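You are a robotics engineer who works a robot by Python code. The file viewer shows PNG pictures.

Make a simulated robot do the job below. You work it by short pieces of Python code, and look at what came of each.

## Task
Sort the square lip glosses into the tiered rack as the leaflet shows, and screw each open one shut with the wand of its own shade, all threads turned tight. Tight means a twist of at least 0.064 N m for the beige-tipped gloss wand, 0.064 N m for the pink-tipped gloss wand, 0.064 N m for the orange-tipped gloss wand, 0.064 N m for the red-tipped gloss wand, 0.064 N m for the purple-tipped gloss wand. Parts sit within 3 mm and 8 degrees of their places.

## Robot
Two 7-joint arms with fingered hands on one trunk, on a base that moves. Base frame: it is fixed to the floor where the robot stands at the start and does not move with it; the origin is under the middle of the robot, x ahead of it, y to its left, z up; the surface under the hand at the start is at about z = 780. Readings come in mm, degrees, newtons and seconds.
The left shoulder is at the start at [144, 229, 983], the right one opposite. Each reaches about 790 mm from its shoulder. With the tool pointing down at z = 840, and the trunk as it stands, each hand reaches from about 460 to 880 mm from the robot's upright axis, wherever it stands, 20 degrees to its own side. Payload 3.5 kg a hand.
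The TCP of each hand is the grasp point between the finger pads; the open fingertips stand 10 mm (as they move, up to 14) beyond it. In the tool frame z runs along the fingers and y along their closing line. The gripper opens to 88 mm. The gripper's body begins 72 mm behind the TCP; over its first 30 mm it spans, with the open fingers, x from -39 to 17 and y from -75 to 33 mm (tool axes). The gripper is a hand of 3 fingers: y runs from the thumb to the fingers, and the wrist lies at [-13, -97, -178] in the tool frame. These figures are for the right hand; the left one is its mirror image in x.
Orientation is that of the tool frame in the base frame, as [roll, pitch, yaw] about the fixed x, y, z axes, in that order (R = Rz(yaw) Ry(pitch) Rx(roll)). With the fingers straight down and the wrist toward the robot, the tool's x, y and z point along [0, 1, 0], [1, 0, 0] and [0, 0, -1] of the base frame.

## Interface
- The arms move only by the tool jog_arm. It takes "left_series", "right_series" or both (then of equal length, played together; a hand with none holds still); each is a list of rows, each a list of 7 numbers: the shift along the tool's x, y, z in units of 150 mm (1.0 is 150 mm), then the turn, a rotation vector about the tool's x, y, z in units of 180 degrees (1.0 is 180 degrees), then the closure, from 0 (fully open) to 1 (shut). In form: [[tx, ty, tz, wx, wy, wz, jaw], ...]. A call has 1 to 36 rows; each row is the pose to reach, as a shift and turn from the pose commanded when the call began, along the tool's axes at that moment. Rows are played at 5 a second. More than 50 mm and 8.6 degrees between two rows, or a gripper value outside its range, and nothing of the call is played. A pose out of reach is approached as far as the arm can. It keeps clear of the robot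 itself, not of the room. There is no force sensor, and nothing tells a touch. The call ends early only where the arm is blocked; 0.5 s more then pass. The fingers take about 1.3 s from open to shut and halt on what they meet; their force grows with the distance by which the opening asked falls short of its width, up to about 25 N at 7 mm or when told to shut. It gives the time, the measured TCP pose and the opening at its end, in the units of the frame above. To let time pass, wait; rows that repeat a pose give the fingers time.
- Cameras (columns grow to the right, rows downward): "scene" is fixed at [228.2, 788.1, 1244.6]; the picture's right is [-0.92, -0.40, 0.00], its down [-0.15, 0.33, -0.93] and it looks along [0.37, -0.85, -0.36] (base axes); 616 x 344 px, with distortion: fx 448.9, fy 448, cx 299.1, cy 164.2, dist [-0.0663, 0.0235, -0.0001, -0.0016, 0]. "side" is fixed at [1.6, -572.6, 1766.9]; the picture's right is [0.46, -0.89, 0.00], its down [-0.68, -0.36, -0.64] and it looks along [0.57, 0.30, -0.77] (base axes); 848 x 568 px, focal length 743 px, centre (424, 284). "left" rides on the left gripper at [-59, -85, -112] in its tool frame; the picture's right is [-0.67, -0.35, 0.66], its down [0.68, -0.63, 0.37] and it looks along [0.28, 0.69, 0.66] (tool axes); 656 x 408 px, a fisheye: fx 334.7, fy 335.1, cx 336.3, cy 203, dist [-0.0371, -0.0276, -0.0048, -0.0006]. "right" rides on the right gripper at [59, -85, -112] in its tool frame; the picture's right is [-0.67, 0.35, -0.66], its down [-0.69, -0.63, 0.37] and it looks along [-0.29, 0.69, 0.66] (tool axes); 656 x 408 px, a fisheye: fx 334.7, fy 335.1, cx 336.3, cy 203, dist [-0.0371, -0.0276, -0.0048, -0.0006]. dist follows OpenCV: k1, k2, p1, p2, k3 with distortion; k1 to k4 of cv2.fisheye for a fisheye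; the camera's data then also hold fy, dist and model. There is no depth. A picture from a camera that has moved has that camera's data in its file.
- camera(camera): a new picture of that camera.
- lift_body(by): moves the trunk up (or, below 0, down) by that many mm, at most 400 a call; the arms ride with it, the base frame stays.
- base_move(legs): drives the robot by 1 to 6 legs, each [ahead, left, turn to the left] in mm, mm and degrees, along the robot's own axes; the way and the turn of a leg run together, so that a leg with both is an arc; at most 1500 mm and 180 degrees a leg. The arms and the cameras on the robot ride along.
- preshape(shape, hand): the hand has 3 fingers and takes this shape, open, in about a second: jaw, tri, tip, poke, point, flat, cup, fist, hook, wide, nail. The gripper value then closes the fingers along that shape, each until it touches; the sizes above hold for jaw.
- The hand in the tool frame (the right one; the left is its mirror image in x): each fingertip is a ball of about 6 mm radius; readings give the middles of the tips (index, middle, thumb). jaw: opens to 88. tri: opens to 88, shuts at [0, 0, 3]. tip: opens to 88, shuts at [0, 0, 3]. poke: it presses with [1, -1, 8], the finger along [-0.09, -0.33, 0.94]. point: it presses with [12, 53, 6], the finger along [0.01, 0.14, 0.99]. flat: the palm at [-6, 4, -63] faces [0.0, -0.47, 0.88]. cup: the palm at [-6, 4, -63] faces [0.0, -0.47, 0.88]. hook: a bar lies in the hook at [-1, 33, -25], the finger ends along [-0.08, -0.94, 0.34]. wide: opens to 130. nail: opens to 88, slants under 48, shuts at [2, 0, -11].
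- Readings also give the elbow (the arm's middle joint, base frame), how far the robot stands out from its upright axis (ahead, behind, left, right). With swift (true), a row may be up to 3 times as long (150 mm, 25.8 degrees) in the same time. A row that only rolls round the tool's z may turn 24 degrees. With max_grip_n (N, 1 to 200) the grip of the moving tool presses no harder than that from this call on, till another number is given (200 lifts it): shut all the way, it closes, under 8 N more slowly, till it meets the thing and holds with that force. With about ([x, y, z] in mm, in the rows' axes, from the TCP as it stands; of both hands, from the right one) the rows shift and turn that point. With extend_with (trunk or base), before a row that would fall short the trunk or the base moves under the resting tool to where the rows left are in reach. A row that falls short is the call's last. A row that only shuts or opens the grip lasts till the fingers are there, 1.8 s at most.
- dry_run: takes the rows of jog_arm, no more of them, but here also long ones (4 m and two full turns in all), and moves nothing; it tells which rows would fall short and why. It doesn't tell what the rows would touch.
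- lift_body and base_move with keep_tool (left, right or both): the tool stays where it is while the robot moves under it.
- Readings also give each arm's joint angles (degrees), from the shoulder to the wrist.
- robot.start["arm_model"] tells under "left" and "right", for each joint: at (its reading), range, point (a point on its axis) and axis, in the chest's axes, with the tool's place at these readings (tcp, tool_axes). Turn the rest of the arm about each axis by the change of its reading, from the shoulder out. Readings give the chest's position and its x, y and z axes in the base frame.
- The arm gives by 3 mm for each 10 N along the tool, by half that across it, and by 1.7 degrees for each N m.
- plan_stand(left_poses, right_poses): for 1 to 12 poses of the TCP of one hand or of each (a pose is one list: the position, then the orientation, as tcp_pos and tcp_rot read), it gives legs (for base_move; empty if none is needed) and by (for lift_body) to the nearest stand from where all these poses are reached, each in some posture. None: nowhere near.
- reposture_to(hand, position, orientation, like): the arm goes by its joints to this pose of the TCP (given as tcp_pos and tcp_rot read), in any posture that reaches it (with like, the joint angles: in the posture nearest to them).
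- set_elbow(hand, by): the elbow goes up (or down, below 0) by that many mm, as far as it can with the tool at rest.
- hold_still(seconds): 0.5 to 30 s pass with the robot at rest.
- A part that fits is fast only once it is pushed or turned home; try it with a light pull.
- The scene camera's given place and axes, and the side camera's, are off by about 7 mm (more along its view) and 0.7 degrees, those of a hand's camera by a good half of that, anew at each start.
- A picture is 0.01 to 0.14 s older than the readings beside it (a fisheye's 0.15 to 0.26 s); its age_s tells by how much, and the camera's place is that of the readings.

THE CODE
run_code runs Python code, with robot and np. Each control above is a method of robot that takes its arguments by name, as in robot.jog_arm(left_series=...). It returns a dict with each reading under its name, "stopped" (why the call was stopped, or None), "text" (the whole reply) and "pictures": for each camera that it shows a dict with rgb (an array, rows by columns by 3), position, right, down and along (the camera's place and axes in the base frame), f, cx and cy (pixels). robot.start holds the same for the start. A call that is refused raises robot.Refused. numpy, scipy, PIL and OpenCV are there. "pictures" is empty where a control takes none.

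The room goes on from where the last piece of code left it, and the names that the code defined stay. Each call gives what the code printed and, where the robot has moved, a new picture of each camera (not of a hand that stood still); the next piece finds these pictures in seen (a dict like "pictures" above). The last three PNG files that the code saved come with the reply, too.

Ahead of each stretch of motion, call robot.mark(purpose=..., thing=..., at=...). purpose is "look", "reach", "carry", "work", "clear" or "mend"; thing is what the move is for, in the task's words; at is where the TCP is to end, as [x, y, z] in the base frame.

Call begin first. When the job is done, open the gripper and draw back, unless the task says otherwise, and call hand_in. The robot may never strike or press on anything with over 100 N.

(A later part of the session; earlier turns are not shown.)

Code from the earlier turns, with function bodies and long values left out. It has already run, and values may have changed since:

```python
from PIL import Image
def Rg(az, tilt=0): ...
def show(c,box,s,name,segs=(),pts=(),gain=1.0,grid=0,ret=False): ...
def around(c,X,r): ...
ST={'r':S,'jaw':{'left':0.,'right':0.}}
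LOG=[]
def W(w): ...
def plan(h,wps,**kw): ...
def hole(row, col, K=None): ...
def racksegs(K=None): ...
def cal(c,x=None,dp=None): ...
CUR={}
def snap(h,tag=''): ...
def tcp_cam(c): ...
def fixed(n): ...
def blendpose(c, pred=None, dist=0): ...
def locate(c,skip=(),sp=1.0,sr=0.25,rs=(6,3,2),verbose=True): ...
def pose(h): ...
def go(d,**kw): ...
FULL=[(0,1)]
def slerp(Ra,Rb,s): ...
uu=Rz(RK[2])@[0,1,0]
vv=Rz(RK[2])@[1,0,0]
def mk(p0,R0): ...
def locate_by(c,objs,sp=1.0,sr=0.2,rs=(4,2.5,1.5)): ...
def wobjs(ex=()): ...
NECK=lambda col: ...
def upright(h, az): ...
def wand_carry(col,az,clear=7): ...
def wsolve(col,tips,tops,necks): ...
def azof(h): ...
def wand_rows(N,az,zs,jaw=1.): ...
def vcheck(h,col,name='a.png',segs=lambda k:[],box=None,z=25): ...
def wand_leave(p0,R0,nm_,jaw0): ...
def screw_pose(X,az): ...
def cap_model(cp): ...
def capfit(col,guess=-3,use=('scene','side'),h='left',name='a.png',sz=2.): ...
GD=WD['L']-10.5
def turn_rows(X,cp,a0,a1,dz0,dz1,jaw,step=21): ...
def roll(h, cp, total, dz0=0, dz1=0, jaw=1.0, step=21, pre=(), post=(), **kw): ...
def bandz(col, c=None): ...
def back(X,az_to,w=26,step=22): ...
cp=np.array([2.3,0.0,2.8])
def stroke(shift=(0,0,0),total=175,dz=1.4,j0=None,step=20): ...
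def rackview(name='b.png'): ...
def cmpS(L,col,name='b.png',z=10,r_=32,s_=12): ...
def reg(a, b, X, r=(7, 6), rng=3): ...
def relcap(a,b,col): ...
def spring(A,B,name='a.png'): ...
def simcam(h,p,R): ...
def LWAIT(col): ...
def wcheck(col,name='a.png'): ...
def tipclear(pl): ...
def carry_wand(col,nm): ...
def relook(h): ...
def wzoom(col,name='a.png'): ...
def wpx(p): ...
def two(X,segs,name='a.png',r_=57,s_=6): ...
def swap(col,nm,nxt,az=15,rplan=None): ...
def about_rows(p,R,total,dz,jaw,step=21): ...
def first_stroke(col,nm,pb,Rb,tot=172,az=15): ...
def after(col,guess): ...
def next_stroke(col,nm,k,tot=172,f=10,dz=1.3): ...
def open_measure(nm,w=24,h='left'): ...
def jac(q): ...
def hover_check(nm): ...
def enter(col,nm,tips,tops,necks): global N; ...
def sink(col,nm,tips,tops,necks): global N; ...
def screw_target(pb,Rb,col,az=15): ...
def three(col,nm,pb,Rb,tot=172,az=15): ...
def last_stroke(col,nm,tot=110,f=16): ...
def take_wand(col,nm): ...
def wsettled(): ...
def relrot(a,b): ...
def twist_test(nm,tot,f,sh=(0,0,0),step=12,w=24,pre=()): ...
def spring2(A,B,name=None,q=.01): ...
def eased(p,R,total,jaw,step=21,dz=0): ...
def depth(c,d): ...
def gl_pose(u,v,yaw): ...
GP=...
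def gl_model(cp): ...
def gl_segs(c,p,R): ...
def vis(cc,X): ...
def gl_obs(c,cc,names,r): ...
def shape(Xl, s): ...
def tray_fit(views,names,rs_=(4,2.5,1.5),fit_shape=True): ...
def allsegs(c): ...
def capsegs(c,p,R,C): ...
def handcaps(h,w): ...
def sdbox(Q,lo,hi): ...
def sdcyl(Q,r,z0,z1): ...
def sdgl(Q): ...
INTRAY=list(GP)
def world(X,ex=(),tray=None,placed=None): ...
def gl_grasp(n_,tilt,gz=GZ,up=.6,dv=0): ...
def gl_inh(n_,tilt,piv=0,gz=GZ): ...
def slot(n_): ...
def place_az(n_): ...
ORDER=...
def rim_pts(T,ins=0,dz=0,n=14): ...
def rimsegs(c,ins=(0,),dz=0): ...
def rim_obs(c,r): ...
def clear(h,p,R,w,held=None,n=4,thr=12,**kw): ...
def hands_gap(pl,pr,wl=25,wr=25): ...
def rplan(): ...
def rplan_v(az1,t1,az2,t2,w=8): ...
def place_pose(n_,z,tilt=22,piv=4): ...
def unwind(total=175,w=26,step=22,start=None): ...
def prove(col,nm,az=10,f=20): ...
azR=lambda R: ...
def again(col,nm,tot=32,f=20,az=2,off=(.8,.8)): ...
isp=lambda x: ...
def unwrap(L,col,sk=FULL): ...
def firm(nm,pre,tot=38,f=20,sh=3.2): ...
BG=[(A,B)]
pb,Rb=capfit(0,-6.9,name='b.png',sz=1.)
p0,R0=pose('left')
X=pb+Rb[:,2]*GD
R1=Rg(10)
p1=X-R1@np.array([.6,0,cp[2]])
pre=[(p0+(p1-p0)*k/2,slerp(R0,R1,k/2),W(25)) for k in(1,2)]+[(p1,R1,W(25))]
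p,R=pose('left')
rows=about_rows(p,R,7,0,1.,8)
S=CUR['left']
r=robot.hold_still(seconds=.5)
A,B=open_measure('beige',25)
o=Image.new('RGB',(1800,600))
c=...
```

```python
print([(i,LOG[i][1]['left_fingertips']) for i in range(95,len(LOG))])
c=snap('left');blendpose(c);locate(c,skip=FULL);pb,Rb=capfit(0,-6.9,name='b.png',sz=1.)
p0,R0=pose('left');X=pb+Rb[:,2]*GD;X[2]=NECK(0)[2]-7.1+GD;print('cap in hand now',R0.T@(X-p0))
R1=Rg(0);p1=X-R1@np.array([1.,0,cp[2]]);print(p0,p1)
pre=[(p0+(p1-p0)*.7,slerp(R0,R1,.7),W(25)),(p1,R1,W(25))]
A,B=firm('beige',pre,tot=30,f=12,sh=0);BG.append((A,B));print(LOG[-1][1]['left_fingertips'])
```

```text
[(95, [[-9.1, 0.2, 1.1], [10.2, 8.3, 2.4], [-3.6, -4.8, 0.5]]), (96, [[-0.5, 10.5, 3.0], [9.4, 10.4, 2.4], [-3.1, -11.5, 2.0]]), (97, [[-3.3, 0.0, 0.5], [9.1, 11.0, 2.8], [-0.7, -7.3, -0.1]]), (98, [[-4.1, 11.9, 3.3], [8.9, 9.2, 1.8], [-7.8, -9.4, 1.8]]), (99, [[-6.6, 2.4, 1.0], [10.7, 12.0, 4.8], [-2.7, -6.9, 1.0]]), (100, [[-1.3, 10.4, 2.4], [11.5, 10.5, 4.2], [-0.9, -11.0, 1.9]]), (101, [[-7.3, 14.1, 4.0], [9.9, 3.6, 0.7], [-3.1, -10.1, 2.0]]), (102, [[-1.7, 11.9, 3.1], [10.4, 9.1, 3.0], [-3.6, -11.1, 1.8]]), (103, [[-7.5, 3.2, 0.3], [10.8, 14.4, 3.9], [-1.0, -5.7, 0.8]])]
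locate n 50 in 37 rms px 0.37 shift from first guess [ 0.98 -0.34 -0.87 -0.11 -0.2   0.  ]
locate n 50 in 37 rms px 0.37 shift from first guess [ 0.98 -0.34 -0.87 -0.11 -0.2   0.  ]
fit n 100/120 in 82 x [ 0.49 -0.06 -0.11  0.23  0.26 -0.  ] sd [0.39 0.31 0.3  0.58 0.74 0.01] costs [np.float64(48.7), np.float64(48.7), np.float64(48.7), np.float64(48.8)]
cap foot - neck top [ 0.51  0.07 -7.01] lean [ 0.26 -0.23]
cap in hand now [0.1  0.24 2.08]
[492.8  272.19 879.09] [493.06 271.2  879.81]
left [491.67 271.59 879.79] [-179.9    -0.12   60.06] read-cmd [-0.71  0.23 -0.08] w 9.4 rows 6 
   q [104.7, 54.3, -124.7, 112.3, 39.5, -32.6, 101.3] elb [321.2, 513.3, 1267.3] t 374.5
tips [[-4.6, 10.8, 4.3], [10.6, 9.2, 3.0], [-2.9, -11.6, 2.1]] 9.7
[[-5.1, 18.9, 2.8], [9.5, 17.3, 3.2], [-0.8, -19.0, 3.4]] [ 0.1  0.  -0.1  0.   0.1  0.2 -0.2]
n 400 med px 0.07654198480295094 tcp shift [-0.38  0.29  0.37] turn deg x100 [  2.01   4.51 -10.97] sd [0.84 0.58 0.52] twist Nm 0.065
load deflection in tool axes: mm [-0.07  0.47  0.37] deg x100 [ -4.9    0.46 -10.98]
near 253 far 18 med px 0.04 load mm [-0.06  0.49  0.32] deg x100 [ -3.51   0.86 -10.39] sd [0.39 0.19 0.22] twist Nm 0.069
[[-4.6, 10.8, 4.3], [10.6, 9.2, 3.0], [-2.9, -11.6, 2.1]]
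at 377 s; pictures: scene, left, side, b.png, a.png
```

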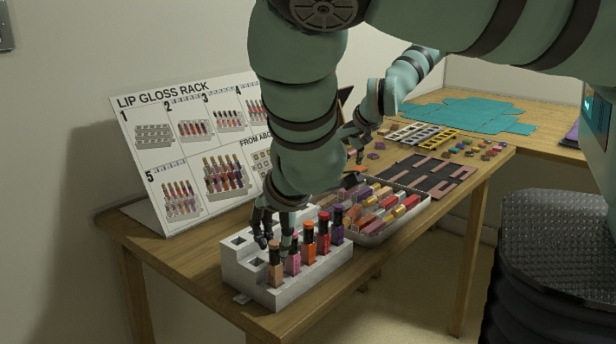

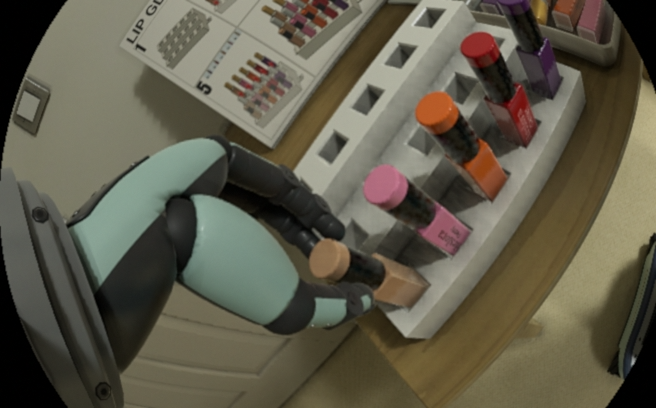

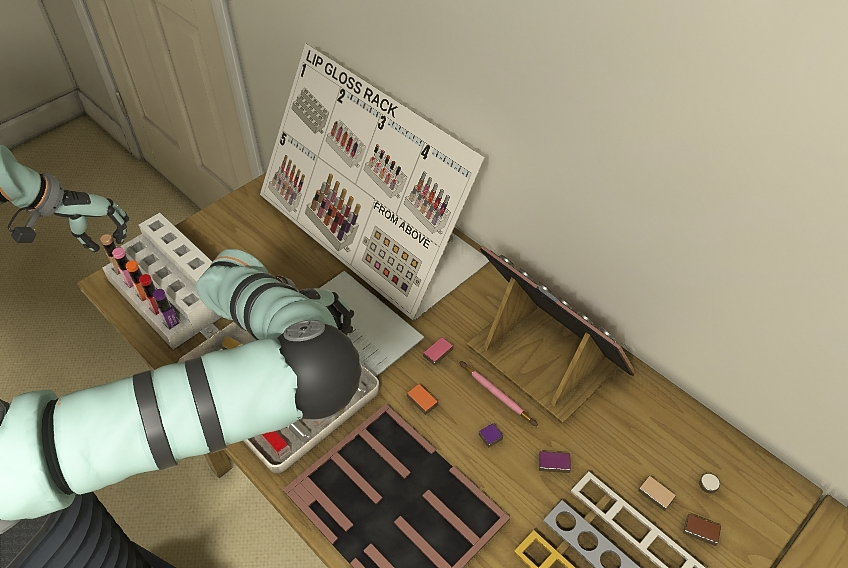

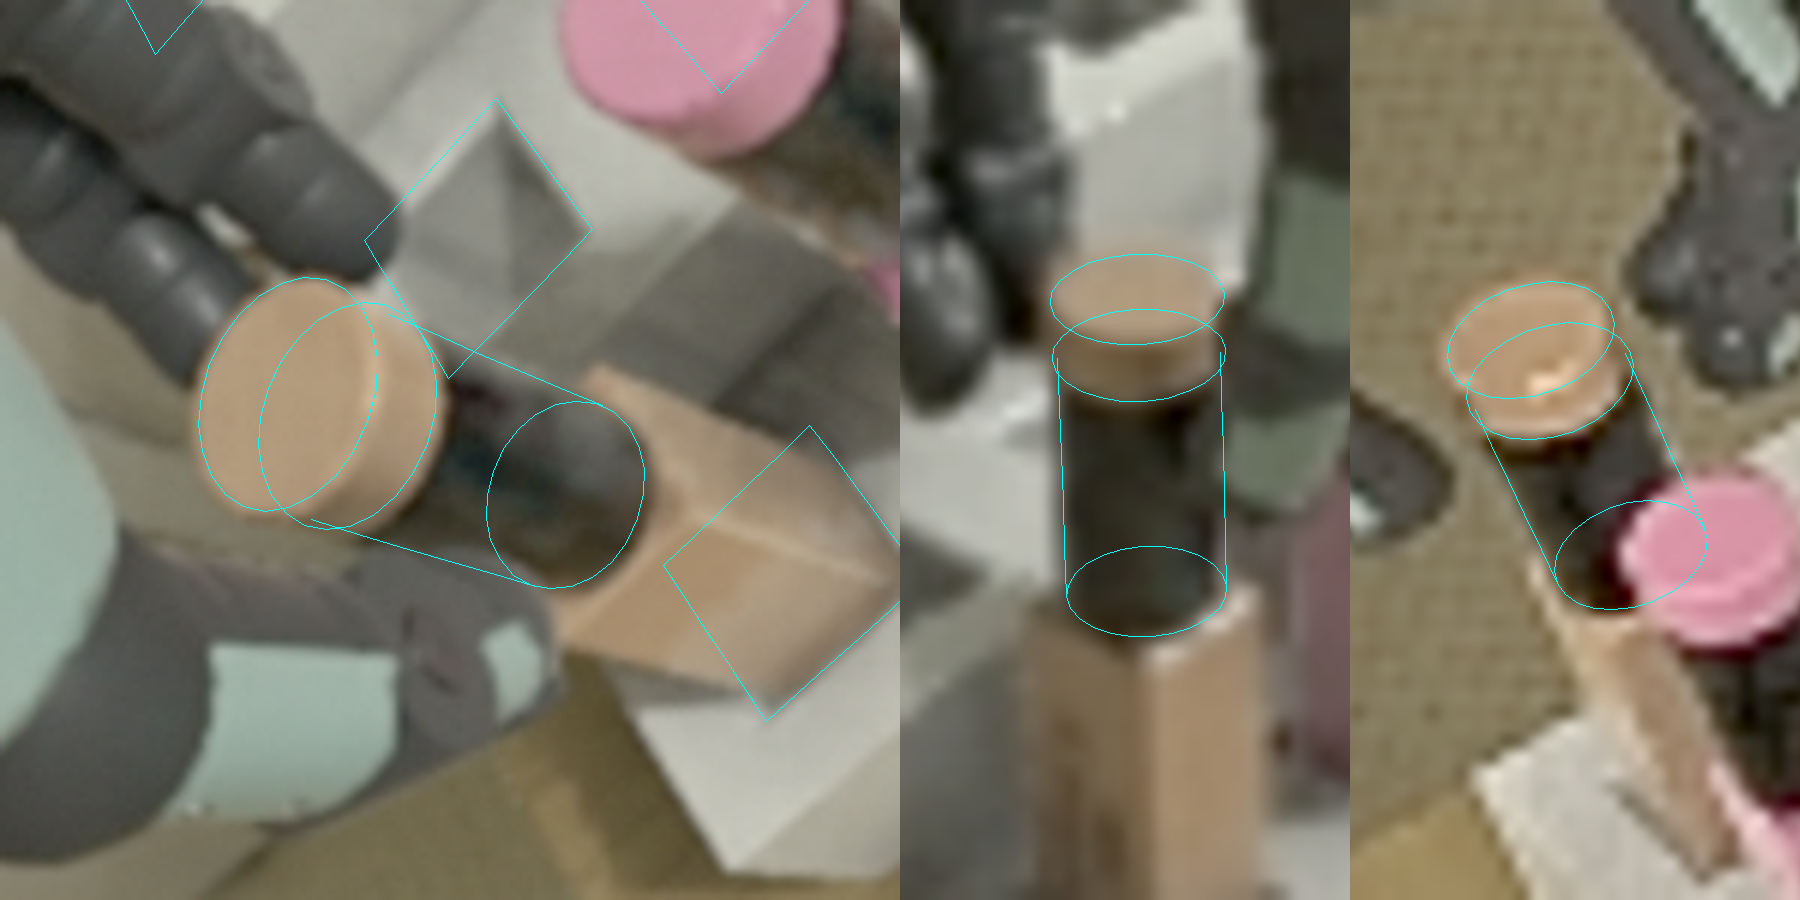

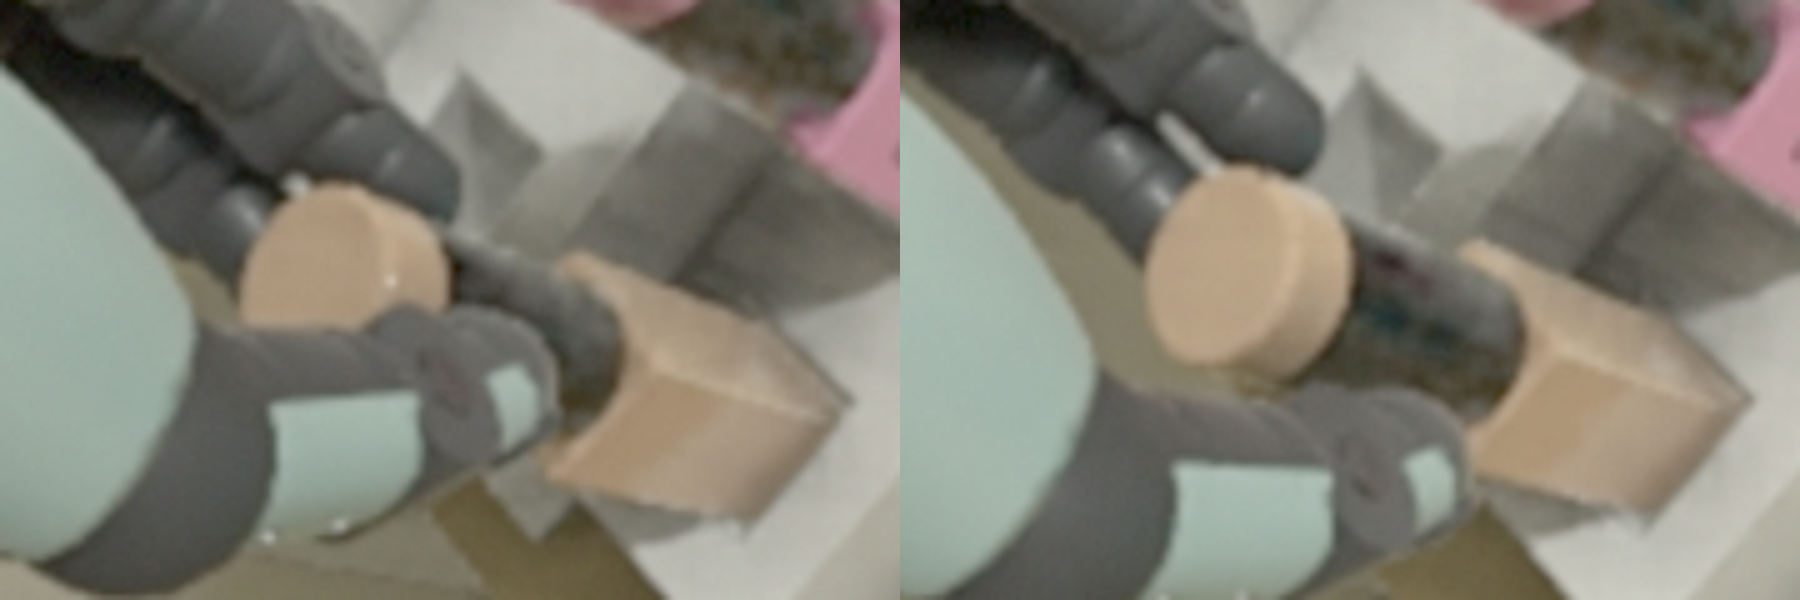

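```python
c=snap('left');blendpose(c);locate(c,skip=FULL);pb,Rb=capfit(0,-6.9,name='b.png',sz=1.)
p0,R0=pose('left');X=pb+Rb[:,2]*GD;X[2]=NECK(0)[2]-7.1+GD;print('cap in hand now',R0.T@(X-p0))
R1=Rg(13);p1=X-R1@np.array([1.3,0,cp[2]]);print(p0,p1)
pre=[(p0+(p1-p0)*k,slerp(R0,R1,k),W(25)) for k in(.42,.84,1)]
A,B=firm('beige',pre,tot=46,f=14,sh=0);BG.append((A,B));print(LOG[-1][1]['left_fingertips'])
```

```text
locate n 40 in 28 rms px 0.36 shift from first guess [-0.33  0.26  0.1  -0.13 -0.13  0.04]
locate n 40 in 28 rms px 0.36 shift from first guess [-0.33  0.26  0.1  -0.13 -0.13  0.04]
fit n 97/120 in 82 x [1.39 0.7  0.06 0.69 0.21 0.  ] sd [0.33 0.32 0.3  0.63 0.7  0.01] costs [np.float64(46.4), np.float64(47.0), np.float64(47.0), np.float64(47.0)]
cap foot - neck top [ 1.15  1.04 -6.84] lean [ 0.21 -0.69]
cap in hand now [2.13 2.57 3.37]
[490.65 272.15 880.38] [494.22 271.47 879.81]
left [492.28 271.85 879.85] [179.95   0.09  56.93] read-cmd [-0.53  0.21  0.1 ] w 10.4 rows 7 
   q [105.9, 54.8, -125.8, 111.9, 37.9, -28.4, 98.4] elb [322.7, 514.7, 1268.5] t 379.2
tips [[-5.2, 11.2, 3.2], [9.6, 10.0, 2.7], [-4.8, -10.5, 1.9]] 10.7
[[-5.1, 18.0, 3.4], [9.6, 19.0, 3.5], [-0.8, -18.2, 1.9]] [ 0.1  0.  -0.2 -0.1  0.   0.3 -0.2]
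n 400 med px 0.07645486071116636 tcp shift [ 0.44 -0.04  0.35] turn deg x100 [ -1.75   4.5  -15.4 ] sd [0.7  0.55 0.54] twist Nm 0.091
load deflection in tool axes: mm [-0.21 -0.39  0.35] deg x100 [ -2.9    3.98 -15.37]
near 270 far 20 med px 0.044 load mm [-0.12 -0.3   0.3 ] deg x100 [ -0.98   4.71 -13.58] sd [0.45 0.42 0.41] twist Nm 0.075
[[-5.2, 11.2, 3.2], [9.6, 10.0, 2.7], [-5.8, -8.6, 1.6]]
at 381 s; pictures: scene, left, side, b.png, a.png
```

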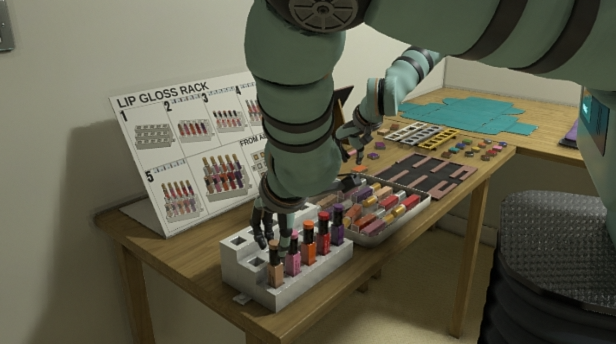

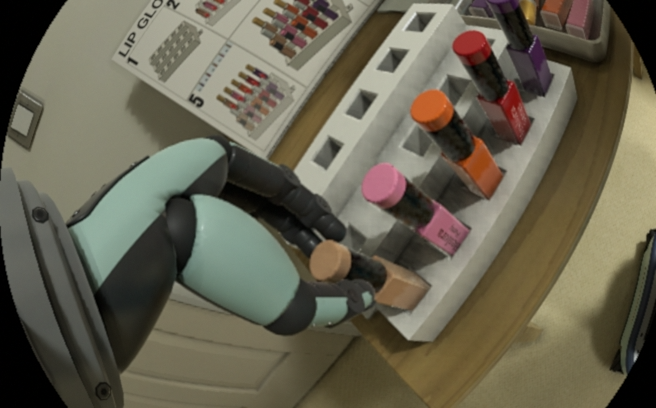

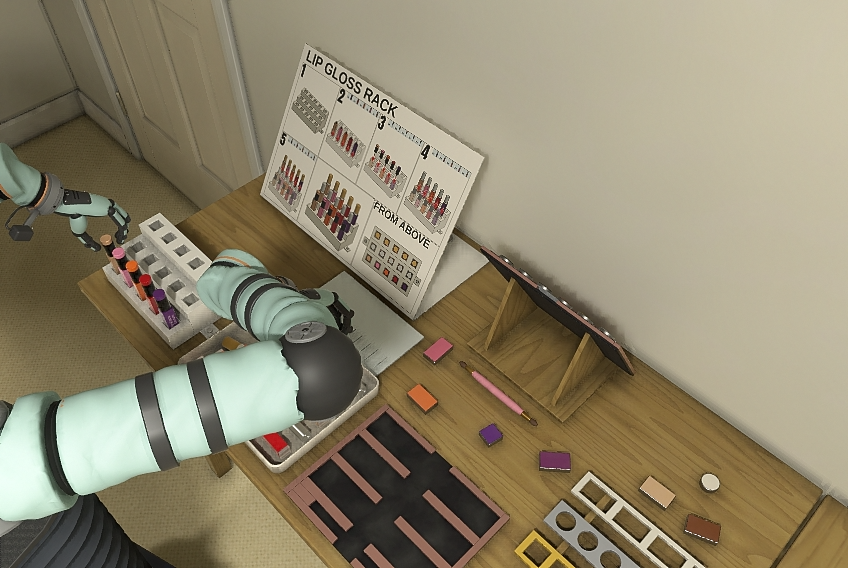

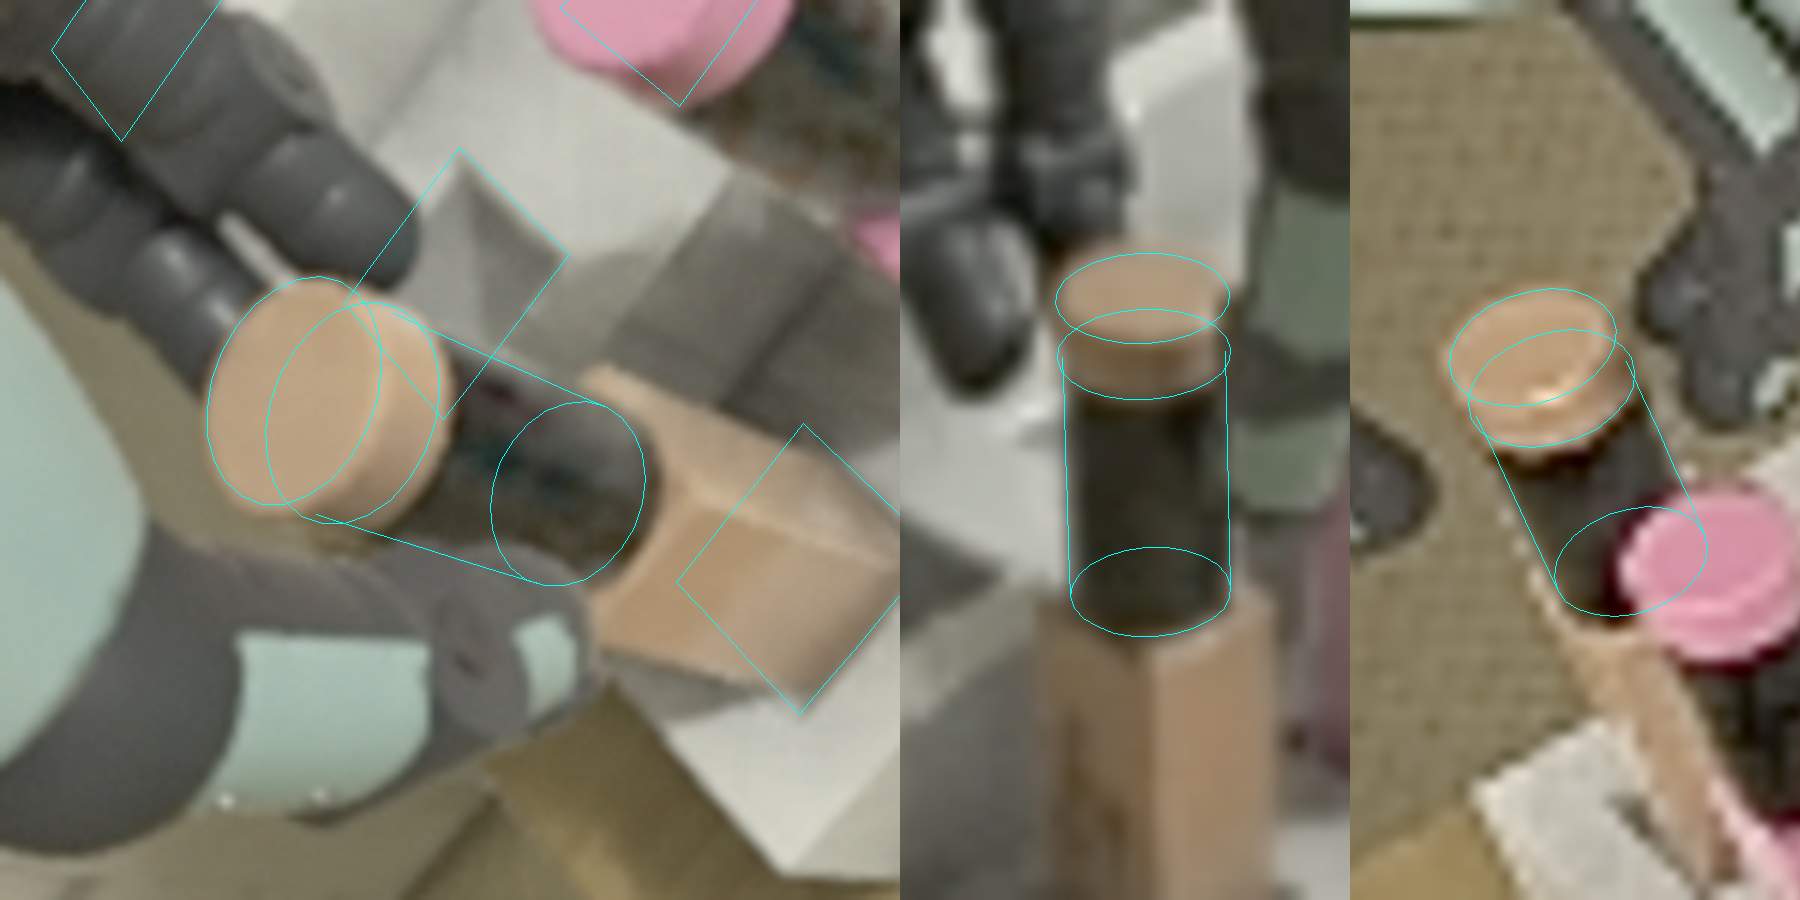

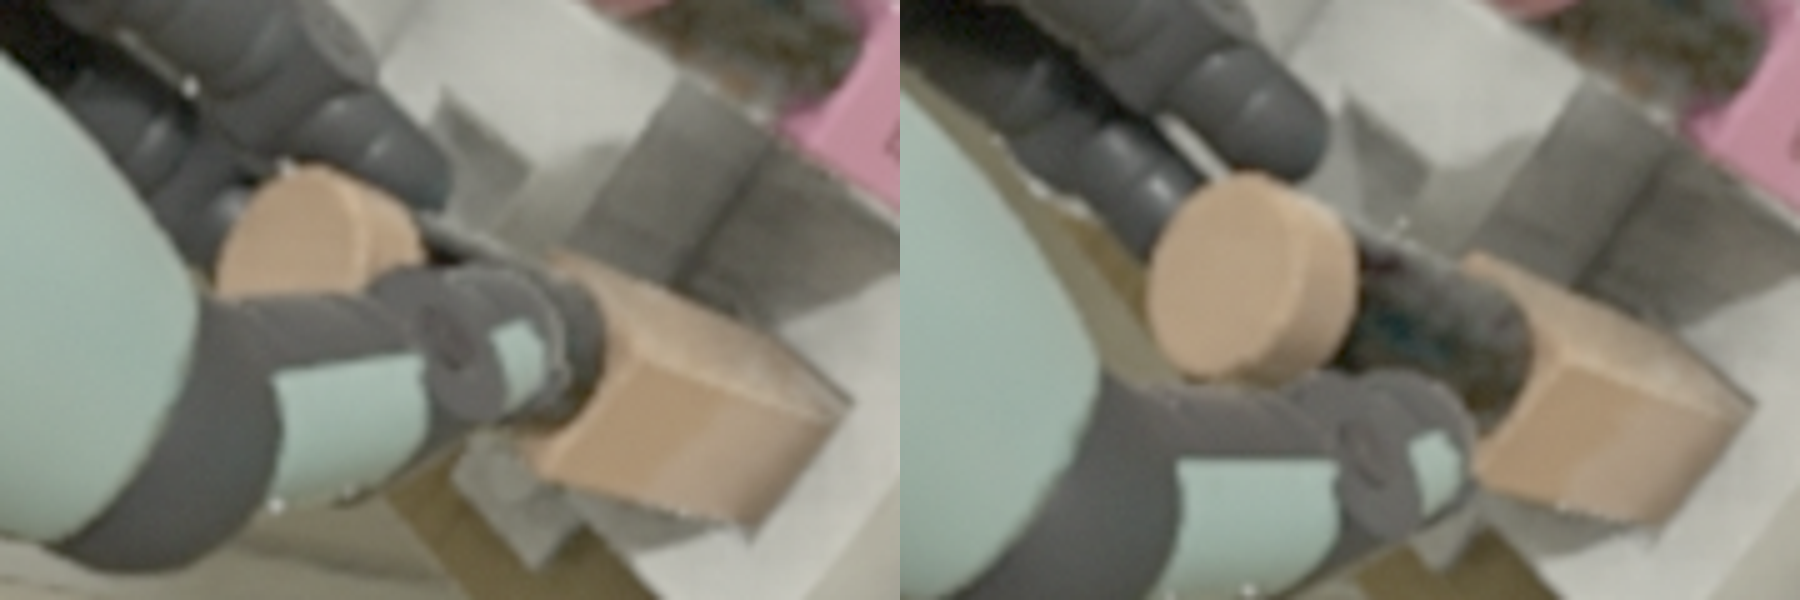

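```python
c=snap('right');blendpose(c);cc=locate_by(c,[(gl_model,*gl_pose(*GP[n])) for n in INTRAY]);print(pose('right'),c['tips'],c['w'])
show(cc,(0,0,656,408),2,'a.png',[s for n in INTRAY for s in gl_segs(cc,*gl_pose(*GP[n]))],gain=1.4)
```

```text
locate_by n 360 in 300 shift [ 0.71  0.48  0.02  0.04 -0.02  0.06]
(array([ 501.31, -148.63,  870.2 ]), array([[ 0.27,  0.96, -0.09],
       [ 0.9 , -0.28, -0.33],
       [-0.34,  0.  , -0.94]])) [[5.5, 16.6, 4.4], [-8.7, 16.3, 2.8], [0.5, -17.1, 3.3]] 20.6
at 381 s; pictures: a.png
```

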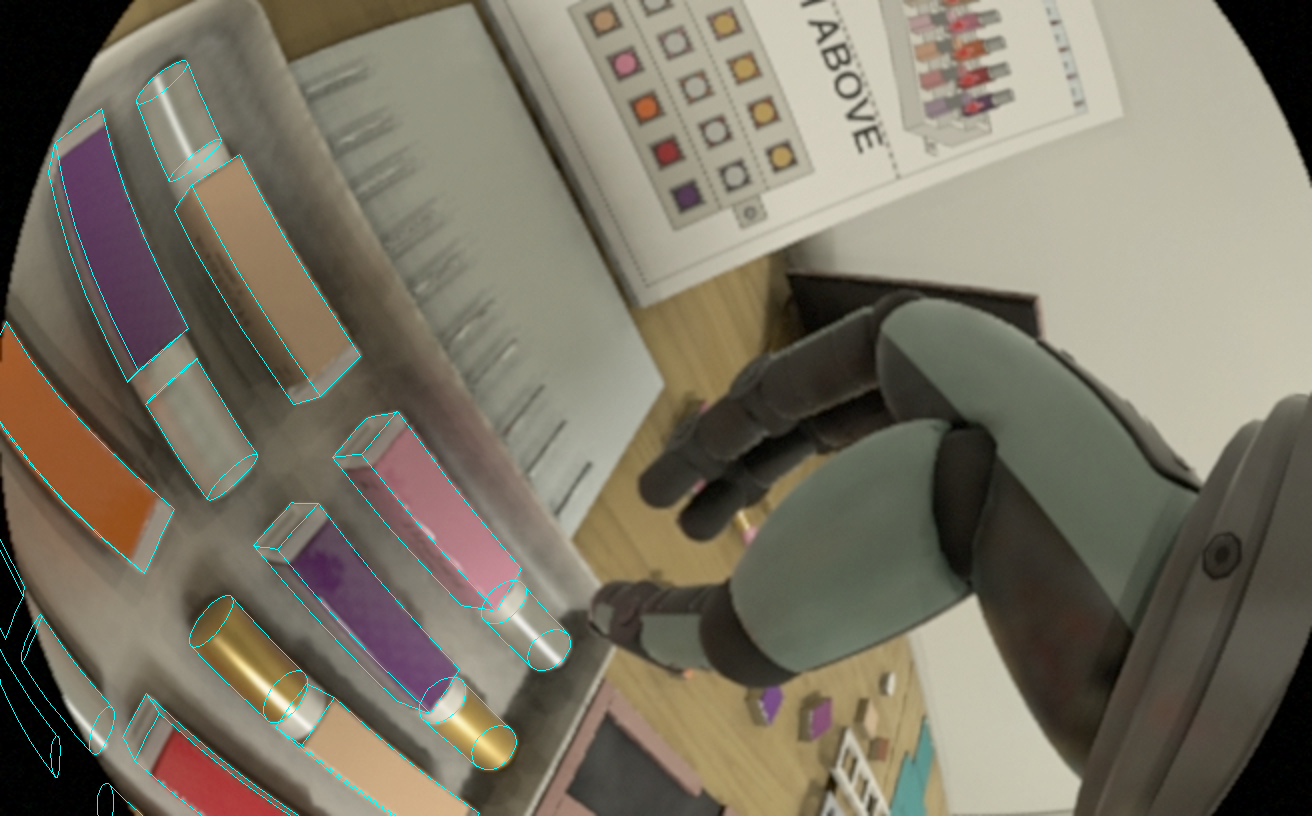

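```python
n_='silver beige'
for dv in(-2,-1,0,1):
    tg,Rk=gl_grasp(n_,21,up=.8,dv=dv);print(dv,[clear('right',tg+[0,0,z],Rk,21,ex=[n_],thr=4,n=3) for z in(12,6,0)])
for off,az in(((120,0,62),-30),((115,25,62),-45),((130,20,50),-40)):
    LP=NECK(0)+uu*off[0]+vv*off[1]+[0,0,off[2]],Rg(az)
    print(off,az,[hands_gap([LP],[place_pose(n,0),place_pose(n,60)]) for n in ORDER])
    cam=LP[0]+LP[1]@[-59,-85,-112];al=LP[1]@[.28,.69,.66];rt=LP[1]@[-.67,-.35,.66];dn=LP[1]@[.68,-.63,.37]
    print('  cam uv',round(cam@uu),round(cam@vv),round(cam[2]),[(int(np.degrees(np.arctan2(d@rt,d@al))),int(np.degrees(np.arctan2(d@dn,d@al))),int(np.linalg.norm(d))) for d in[hole(r,c)+[0,0,25]-cam for r in(1,2) for c in(0,2,4)]])
print([(hole(r,c)@uu,hole(r,c)@vv) for r,c in((0,0),(1,0),(2,4))],ST['r']['left_joint angles'],ST['r']['right_joint angles'])
```

```text
-2 [[(2.1, 'thumb tip', 'silver purple')], [(-0.4, 'thumb tip', 'silver purple'), (2.9, 'index', 'wall')], [(-4.7, 'thumb', 'silver purple'), (0.8, 'index', 'wall')]]
-1 [[(3.0, 'thumb tip', 'silver purple')], [(0.4, 'thumb', 'silver purple'), (2.0, 'index', 'wall')], [(-3.7, 'thumb', 'silver purple'), (-0.1, 'index', 'wall')]]
0 [[(3.6, 'index', 'wall'), (3.9, 'thumb tip', 'silver purple')], [(0.9, 'thumb', 'silver purple'), (1.0, 'index', 'wall')], [(-2.8, 'thumb', 'silver purple'), (-1.1, 'index', 'wall')]]
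1 [[(2.8, 'index', 'wall')], [(0.1, 'index', 'wall'), (1.5, 'thumb', 'silver purple')], [(-2.0, 'index', 'wall'), (-2.0, 'thumb', 'silver purple')]]
(120, 0, 62) -30 [[95, 91], [216, 210], [177, 173], [137, 137], [98, 98], [98, 104], [100, 105], [175, 179], [214, 217], [218, 222]]
  cam uv 489 291 1034 [(24, -17, 235), (35, -33, 272), (45, -46, 326), (14, -22, 247), (26, -36, 283), (36, -47, 335)]
(115, 25, 62) -45 [[81, 82], [207, 210], [168, 171], [129, 132], [91, 92], [82, 89], [86, 94], [160, 166], [200, 205], [205, 212]]
  cam uv 510 310 1034 [(21, -15, 233), (28, -30, 277), (34, -42, 335), (10, -18, 243), (18, -32, 285), (25, -42, 341)]
(130, 20, 50) -40 [[96, 99], [224, 227], [184, 187], [145, 148], [106, 109], [98, 108], [104, 112], [177, 184], [217, 223], [223, 229]]
  cam uv 516 306 1022 [(23, -20, 229), (32, -35, 275), (39, -46, 335), (12, -24, 240), (22, -37, 285), (30, -47, 343)]
[(np.float64(408.4204192296949), np.float64(387.1458832647773)), (np.float64(408.4204192296949), np.float64(429.00356735936697)), (np.float64(249.13445869869156), np.float64(470.8612514539567))] [106.0, 54.8, -125.9, 111.8, 37.9, -28.1, 98.3] [79.2, 62.7, -93.8, 110.6, 69.7, -97.4, 118.7]
at 381 s; pictures: none, as the robot has not moved
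```

```python
def minclear(h,rows,w,held=None,**kw):
    o=[(clear(h,p,R,w,held=held,n=1,thr=99,**kw) or [(99,'','')])[0] for p,R,_ in rows];i=int(np.argmin([x[0] for x in o]));return [x[0] for x in o],o[i]
def trayview(names=None,X=None,name='a.png',rad=100):
    c=CUR['right'];cc=cal(c);names=names or INTRAY;p,R=pose('right')
    show(cc,around(cc,p if X is None else X,rad),5,name,[s for n in names for s in gl_segs(cc,*gl_pose(*GP[n])) if all(vis(cc,np.array(x)) for x in s)],gain=1.5)
n_='silver beige';tg,Rk=gl_grasp(n_,21,up=1.1,dv=-1)
LP=NECK(0)+uu*90+vv*12+[0,0,62],Rg(-45)
p0,R0=pose('left')
pl=plan('left',[(p0+[0,0,30],R0,None,16),(LP[0],LP[1],None,30)],blend=10)
pr=plan('right',[(tg+[0,0,42]-uu*12,Rk,None,36),(tg+[0,0,14],Rk,None,18)],blend=14)
print(minclear('left',pl,25),minclear('right',pr,21),min(hands_gap(pl,pr)),[min(hands_gap([LP],[place_pose(n,0),place_pose(n,60)])) for n in ORDER])
robot.mark(purpose='reach',thing='silver-capped beige lip gloss',at=list(tg))
go({'left':pl,'right':pr},tag='hover '+n_)
locate(CUR['left'],skip=FULL)
cc=locate_by(CUR['right'],[(gl_model,*gl_pose(*GP[n])) for n in INTRAY]);trayview()
```

```text
([3.1, 5.9, 15.4, 24.2, 44.2, 65.1, 72.8], (3.1, 'thumb tip', 'in00')) ([52.7, 46.6, 39.7, 32.8, 26.0, 15.2, 7.3, 4.2], (4.2, 'thumb tip', 'silver purple')) 185 [57, 181, 142, 102, 64, 62, 63, 138, 177, 181]
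left [531.28 354.32 922.08] [-179.84   -0.01   44.99] read-cmd [ 0.4  -0.45 -0.07] w 25.7 rows 8 
   q [119.3, 55.7, -147.4, 99.7, 35.3, 8.7, 75.7] elb [302.0, 505.3, 1325.8] t 383.7
right [544.52  -7.25 810.99] [179.95  20.94  73.83] read-cmd [-1.24 -2.24  1.36] w 20.6 rows 8 
   q [78.4, 31.9, -93.4, 83.0, 72.4, -101.2, 121.7] elb [347.7, -162.3, 1113.8] t 383.7
locate n 54 in 42 rms px 0.32 shift from first guess [ 0.38 -0.76 -0.5   0.01 -0.08  0.04]
locate_by n 121 in 109 shift [ 0.61  1.26  0.29  0.24 -0.02 -0.13]
at 384 s; pictures: scene, right, left, side, a.png
```

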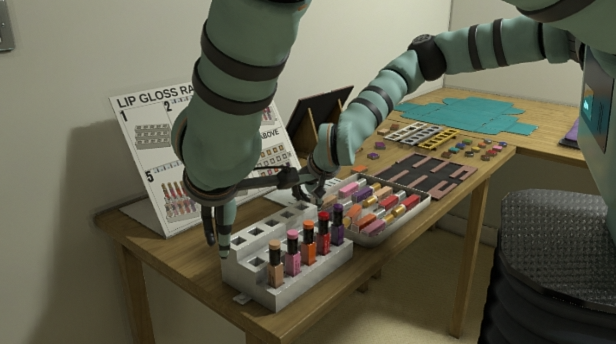

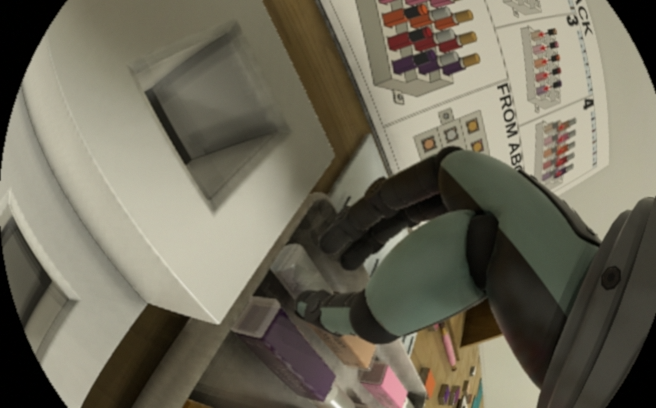

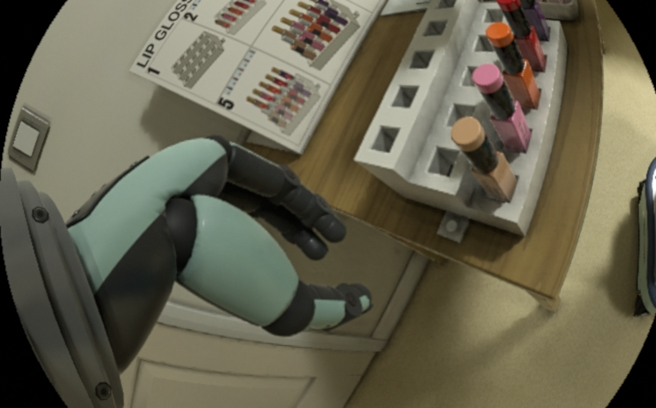

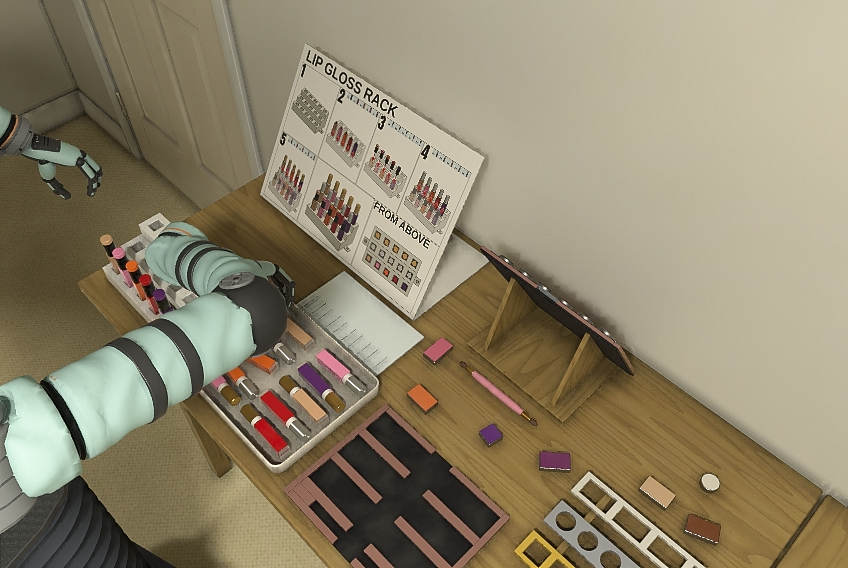

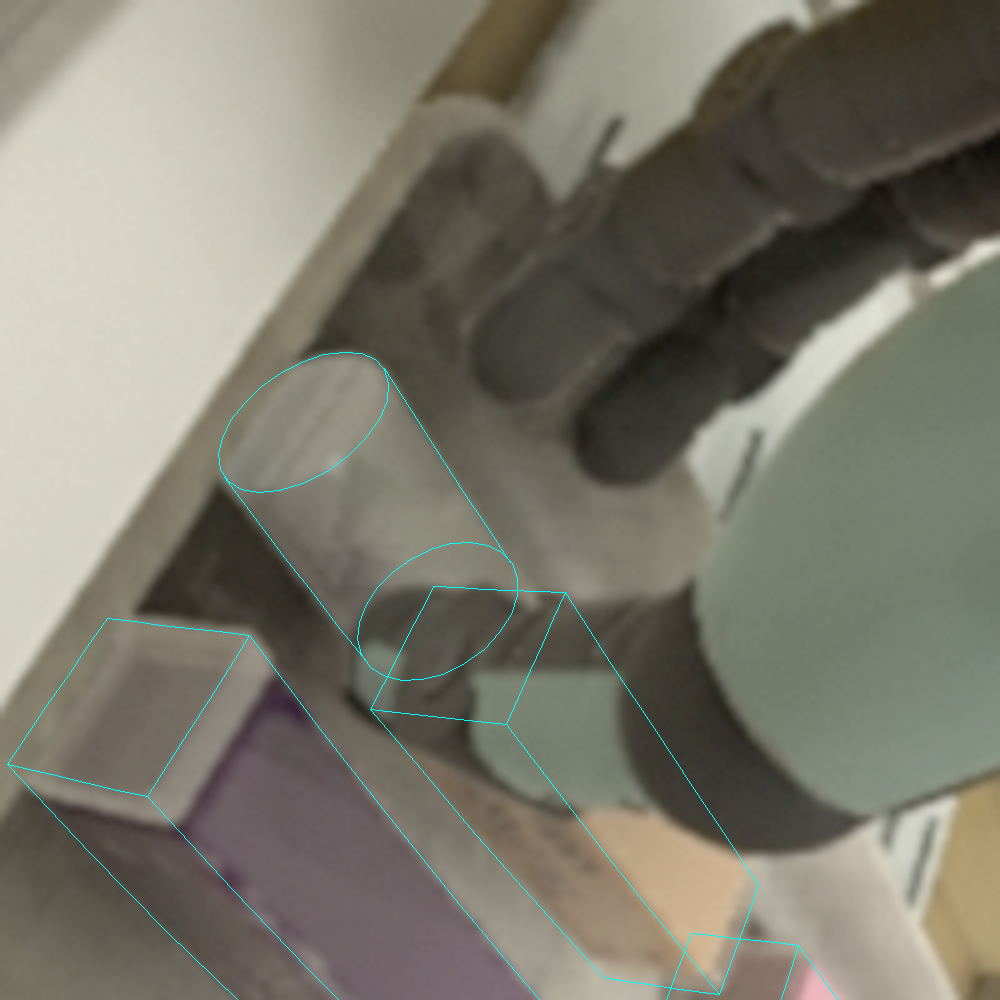

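```python
c=CUR['right'];p,R=pose('right');print('by glosses',p-tg,cal(c)['position'],cal(c)['position']@uu,cal(c)['position']@vv)
k=dict(c);locate(k,skip=FULL);print('by rack',tcp_cam(k)[0]-tg)
print(clear('right',tg,Rk,21,ex=[n_],thr=25,n=8))
F=fixed('scene')[1];C=handcaps('right',21);cam=p+R@C[-2][0]
cs=[np.array([cam+17*(np.cos(a)*F['right']+np.sin(a)*F['down']) for a in np.linspace(0,6.3,25)])]
show(F,around(F,cam,60),8,'a.png',cs+racksegs(),gain=1.6)
cc=cal(c);show(cc,(0,0,656,408),2,'b.png',racksegs()+allsegs(cc),gain=1.4)
```

```text
by glosses [-0.34  0.19 14.61] [493.87 108.53 893.35] 252.65491186951905 438.01003990815656
locate n 6 in 5 rms px 0.33 shift from first guess [ 0.25  0.27 -0.05  0.14 -0.14 -0.24]
by rack [-0.75 -1.05 14.57]
[(-3.6, 'thumb', 'silver purple'), (-0.0, 'index', 'wall'), (14.0, 'camera', 'in04'), (19.3, 'camera', 'tier2'), (23.7, 'camera', 'in03')]
at 384 s; pictures: a.png, b.png
```

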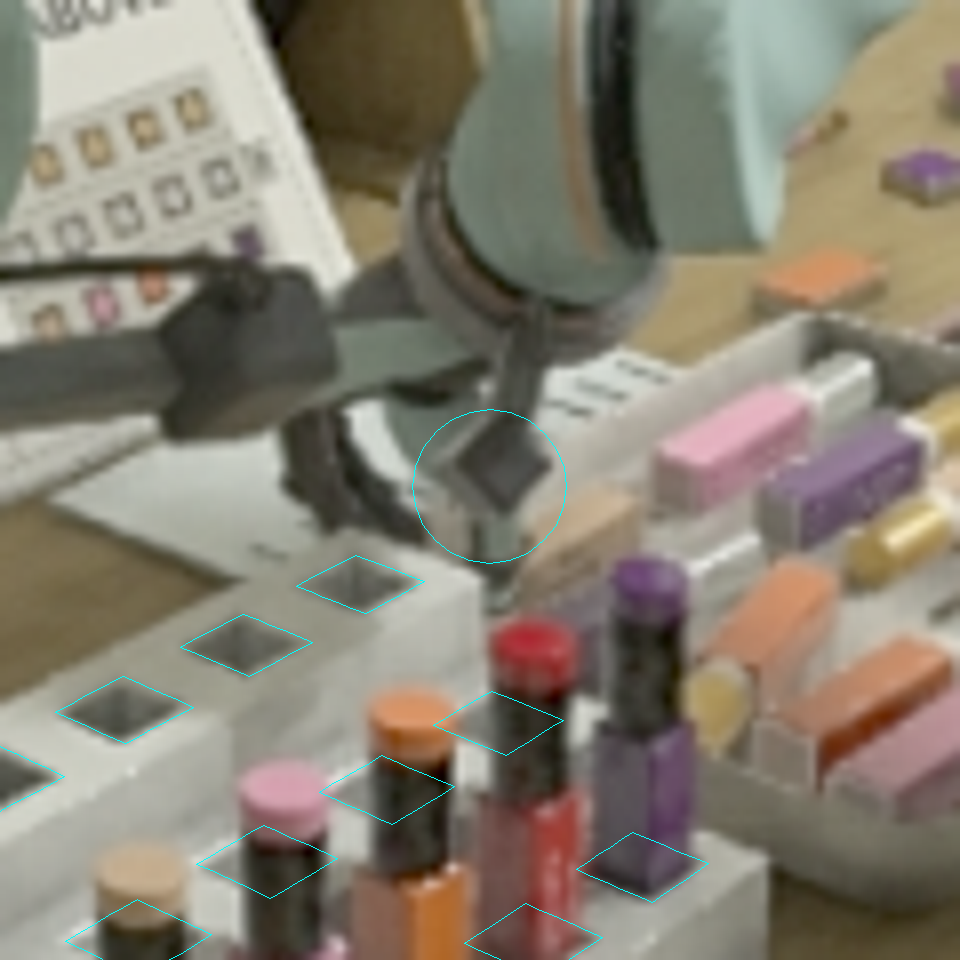

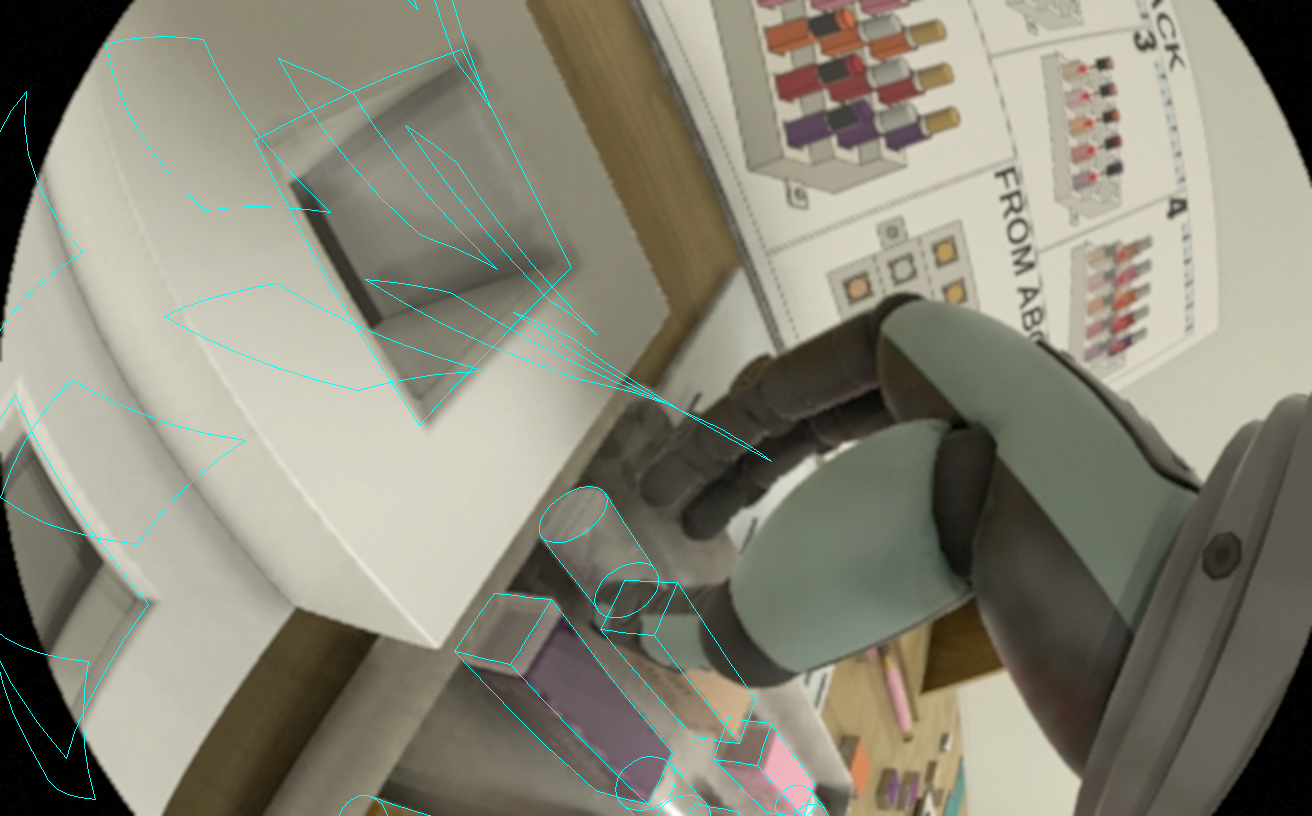

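```python
def grab(n_,rows,f=12):
    rows=rows+[(*rows[-1][:2],1.)]
    robot.mark(purpose='reach',thing=TN(n_),at=list(rows[-1][0]))
    r=go({'right':rows},max_grip_n=f,tag='grip '+n_);print('tips',r['right_fingertips'])
    others=[n for n in INTRAY if n!=n_]
    cc=locate_by(CUR['right'],[(gl_model,*gl_pose(*GP[n])) for n in others]) if len(others)>1 else cal(CUR['right'])
    print('tcp-target',pose('right')[0]-rows[-1][0]);trayview()
TN=lambda n:n.replace(' ','-capped ')+' lip gloss'
grab(n_,[(tg+[0,0,z]+Rk[:,1]*d,Rk,W(21)) for z,d in((7,.6),(2.5,.2),(0,0))])
```

```text
right [545.    -6.13 796.98] [179.86  21.15  73.76] read-cmd [-0.68 -0.51  2.3 ] w 10.7 rows 4 
   q [77.2, 30.2, -93.8, 80.3, 70.8, -100.0, 121.0] elb [347.3, -153.4, 1104.2] t 385.2
tips [[5.1, 11.3, 4.1], [-9.0, 9.9, 3.6], [-1.2, -15.1, 2.7]]
locate_by n 75 in 69 shift [ 0.55 -0.77  1.06 -0.06 -0.   -0.06]
tcp-target [ 0.2  -1.09  1.96]
at 385 s; pictures: scene, right, side, a.png
```

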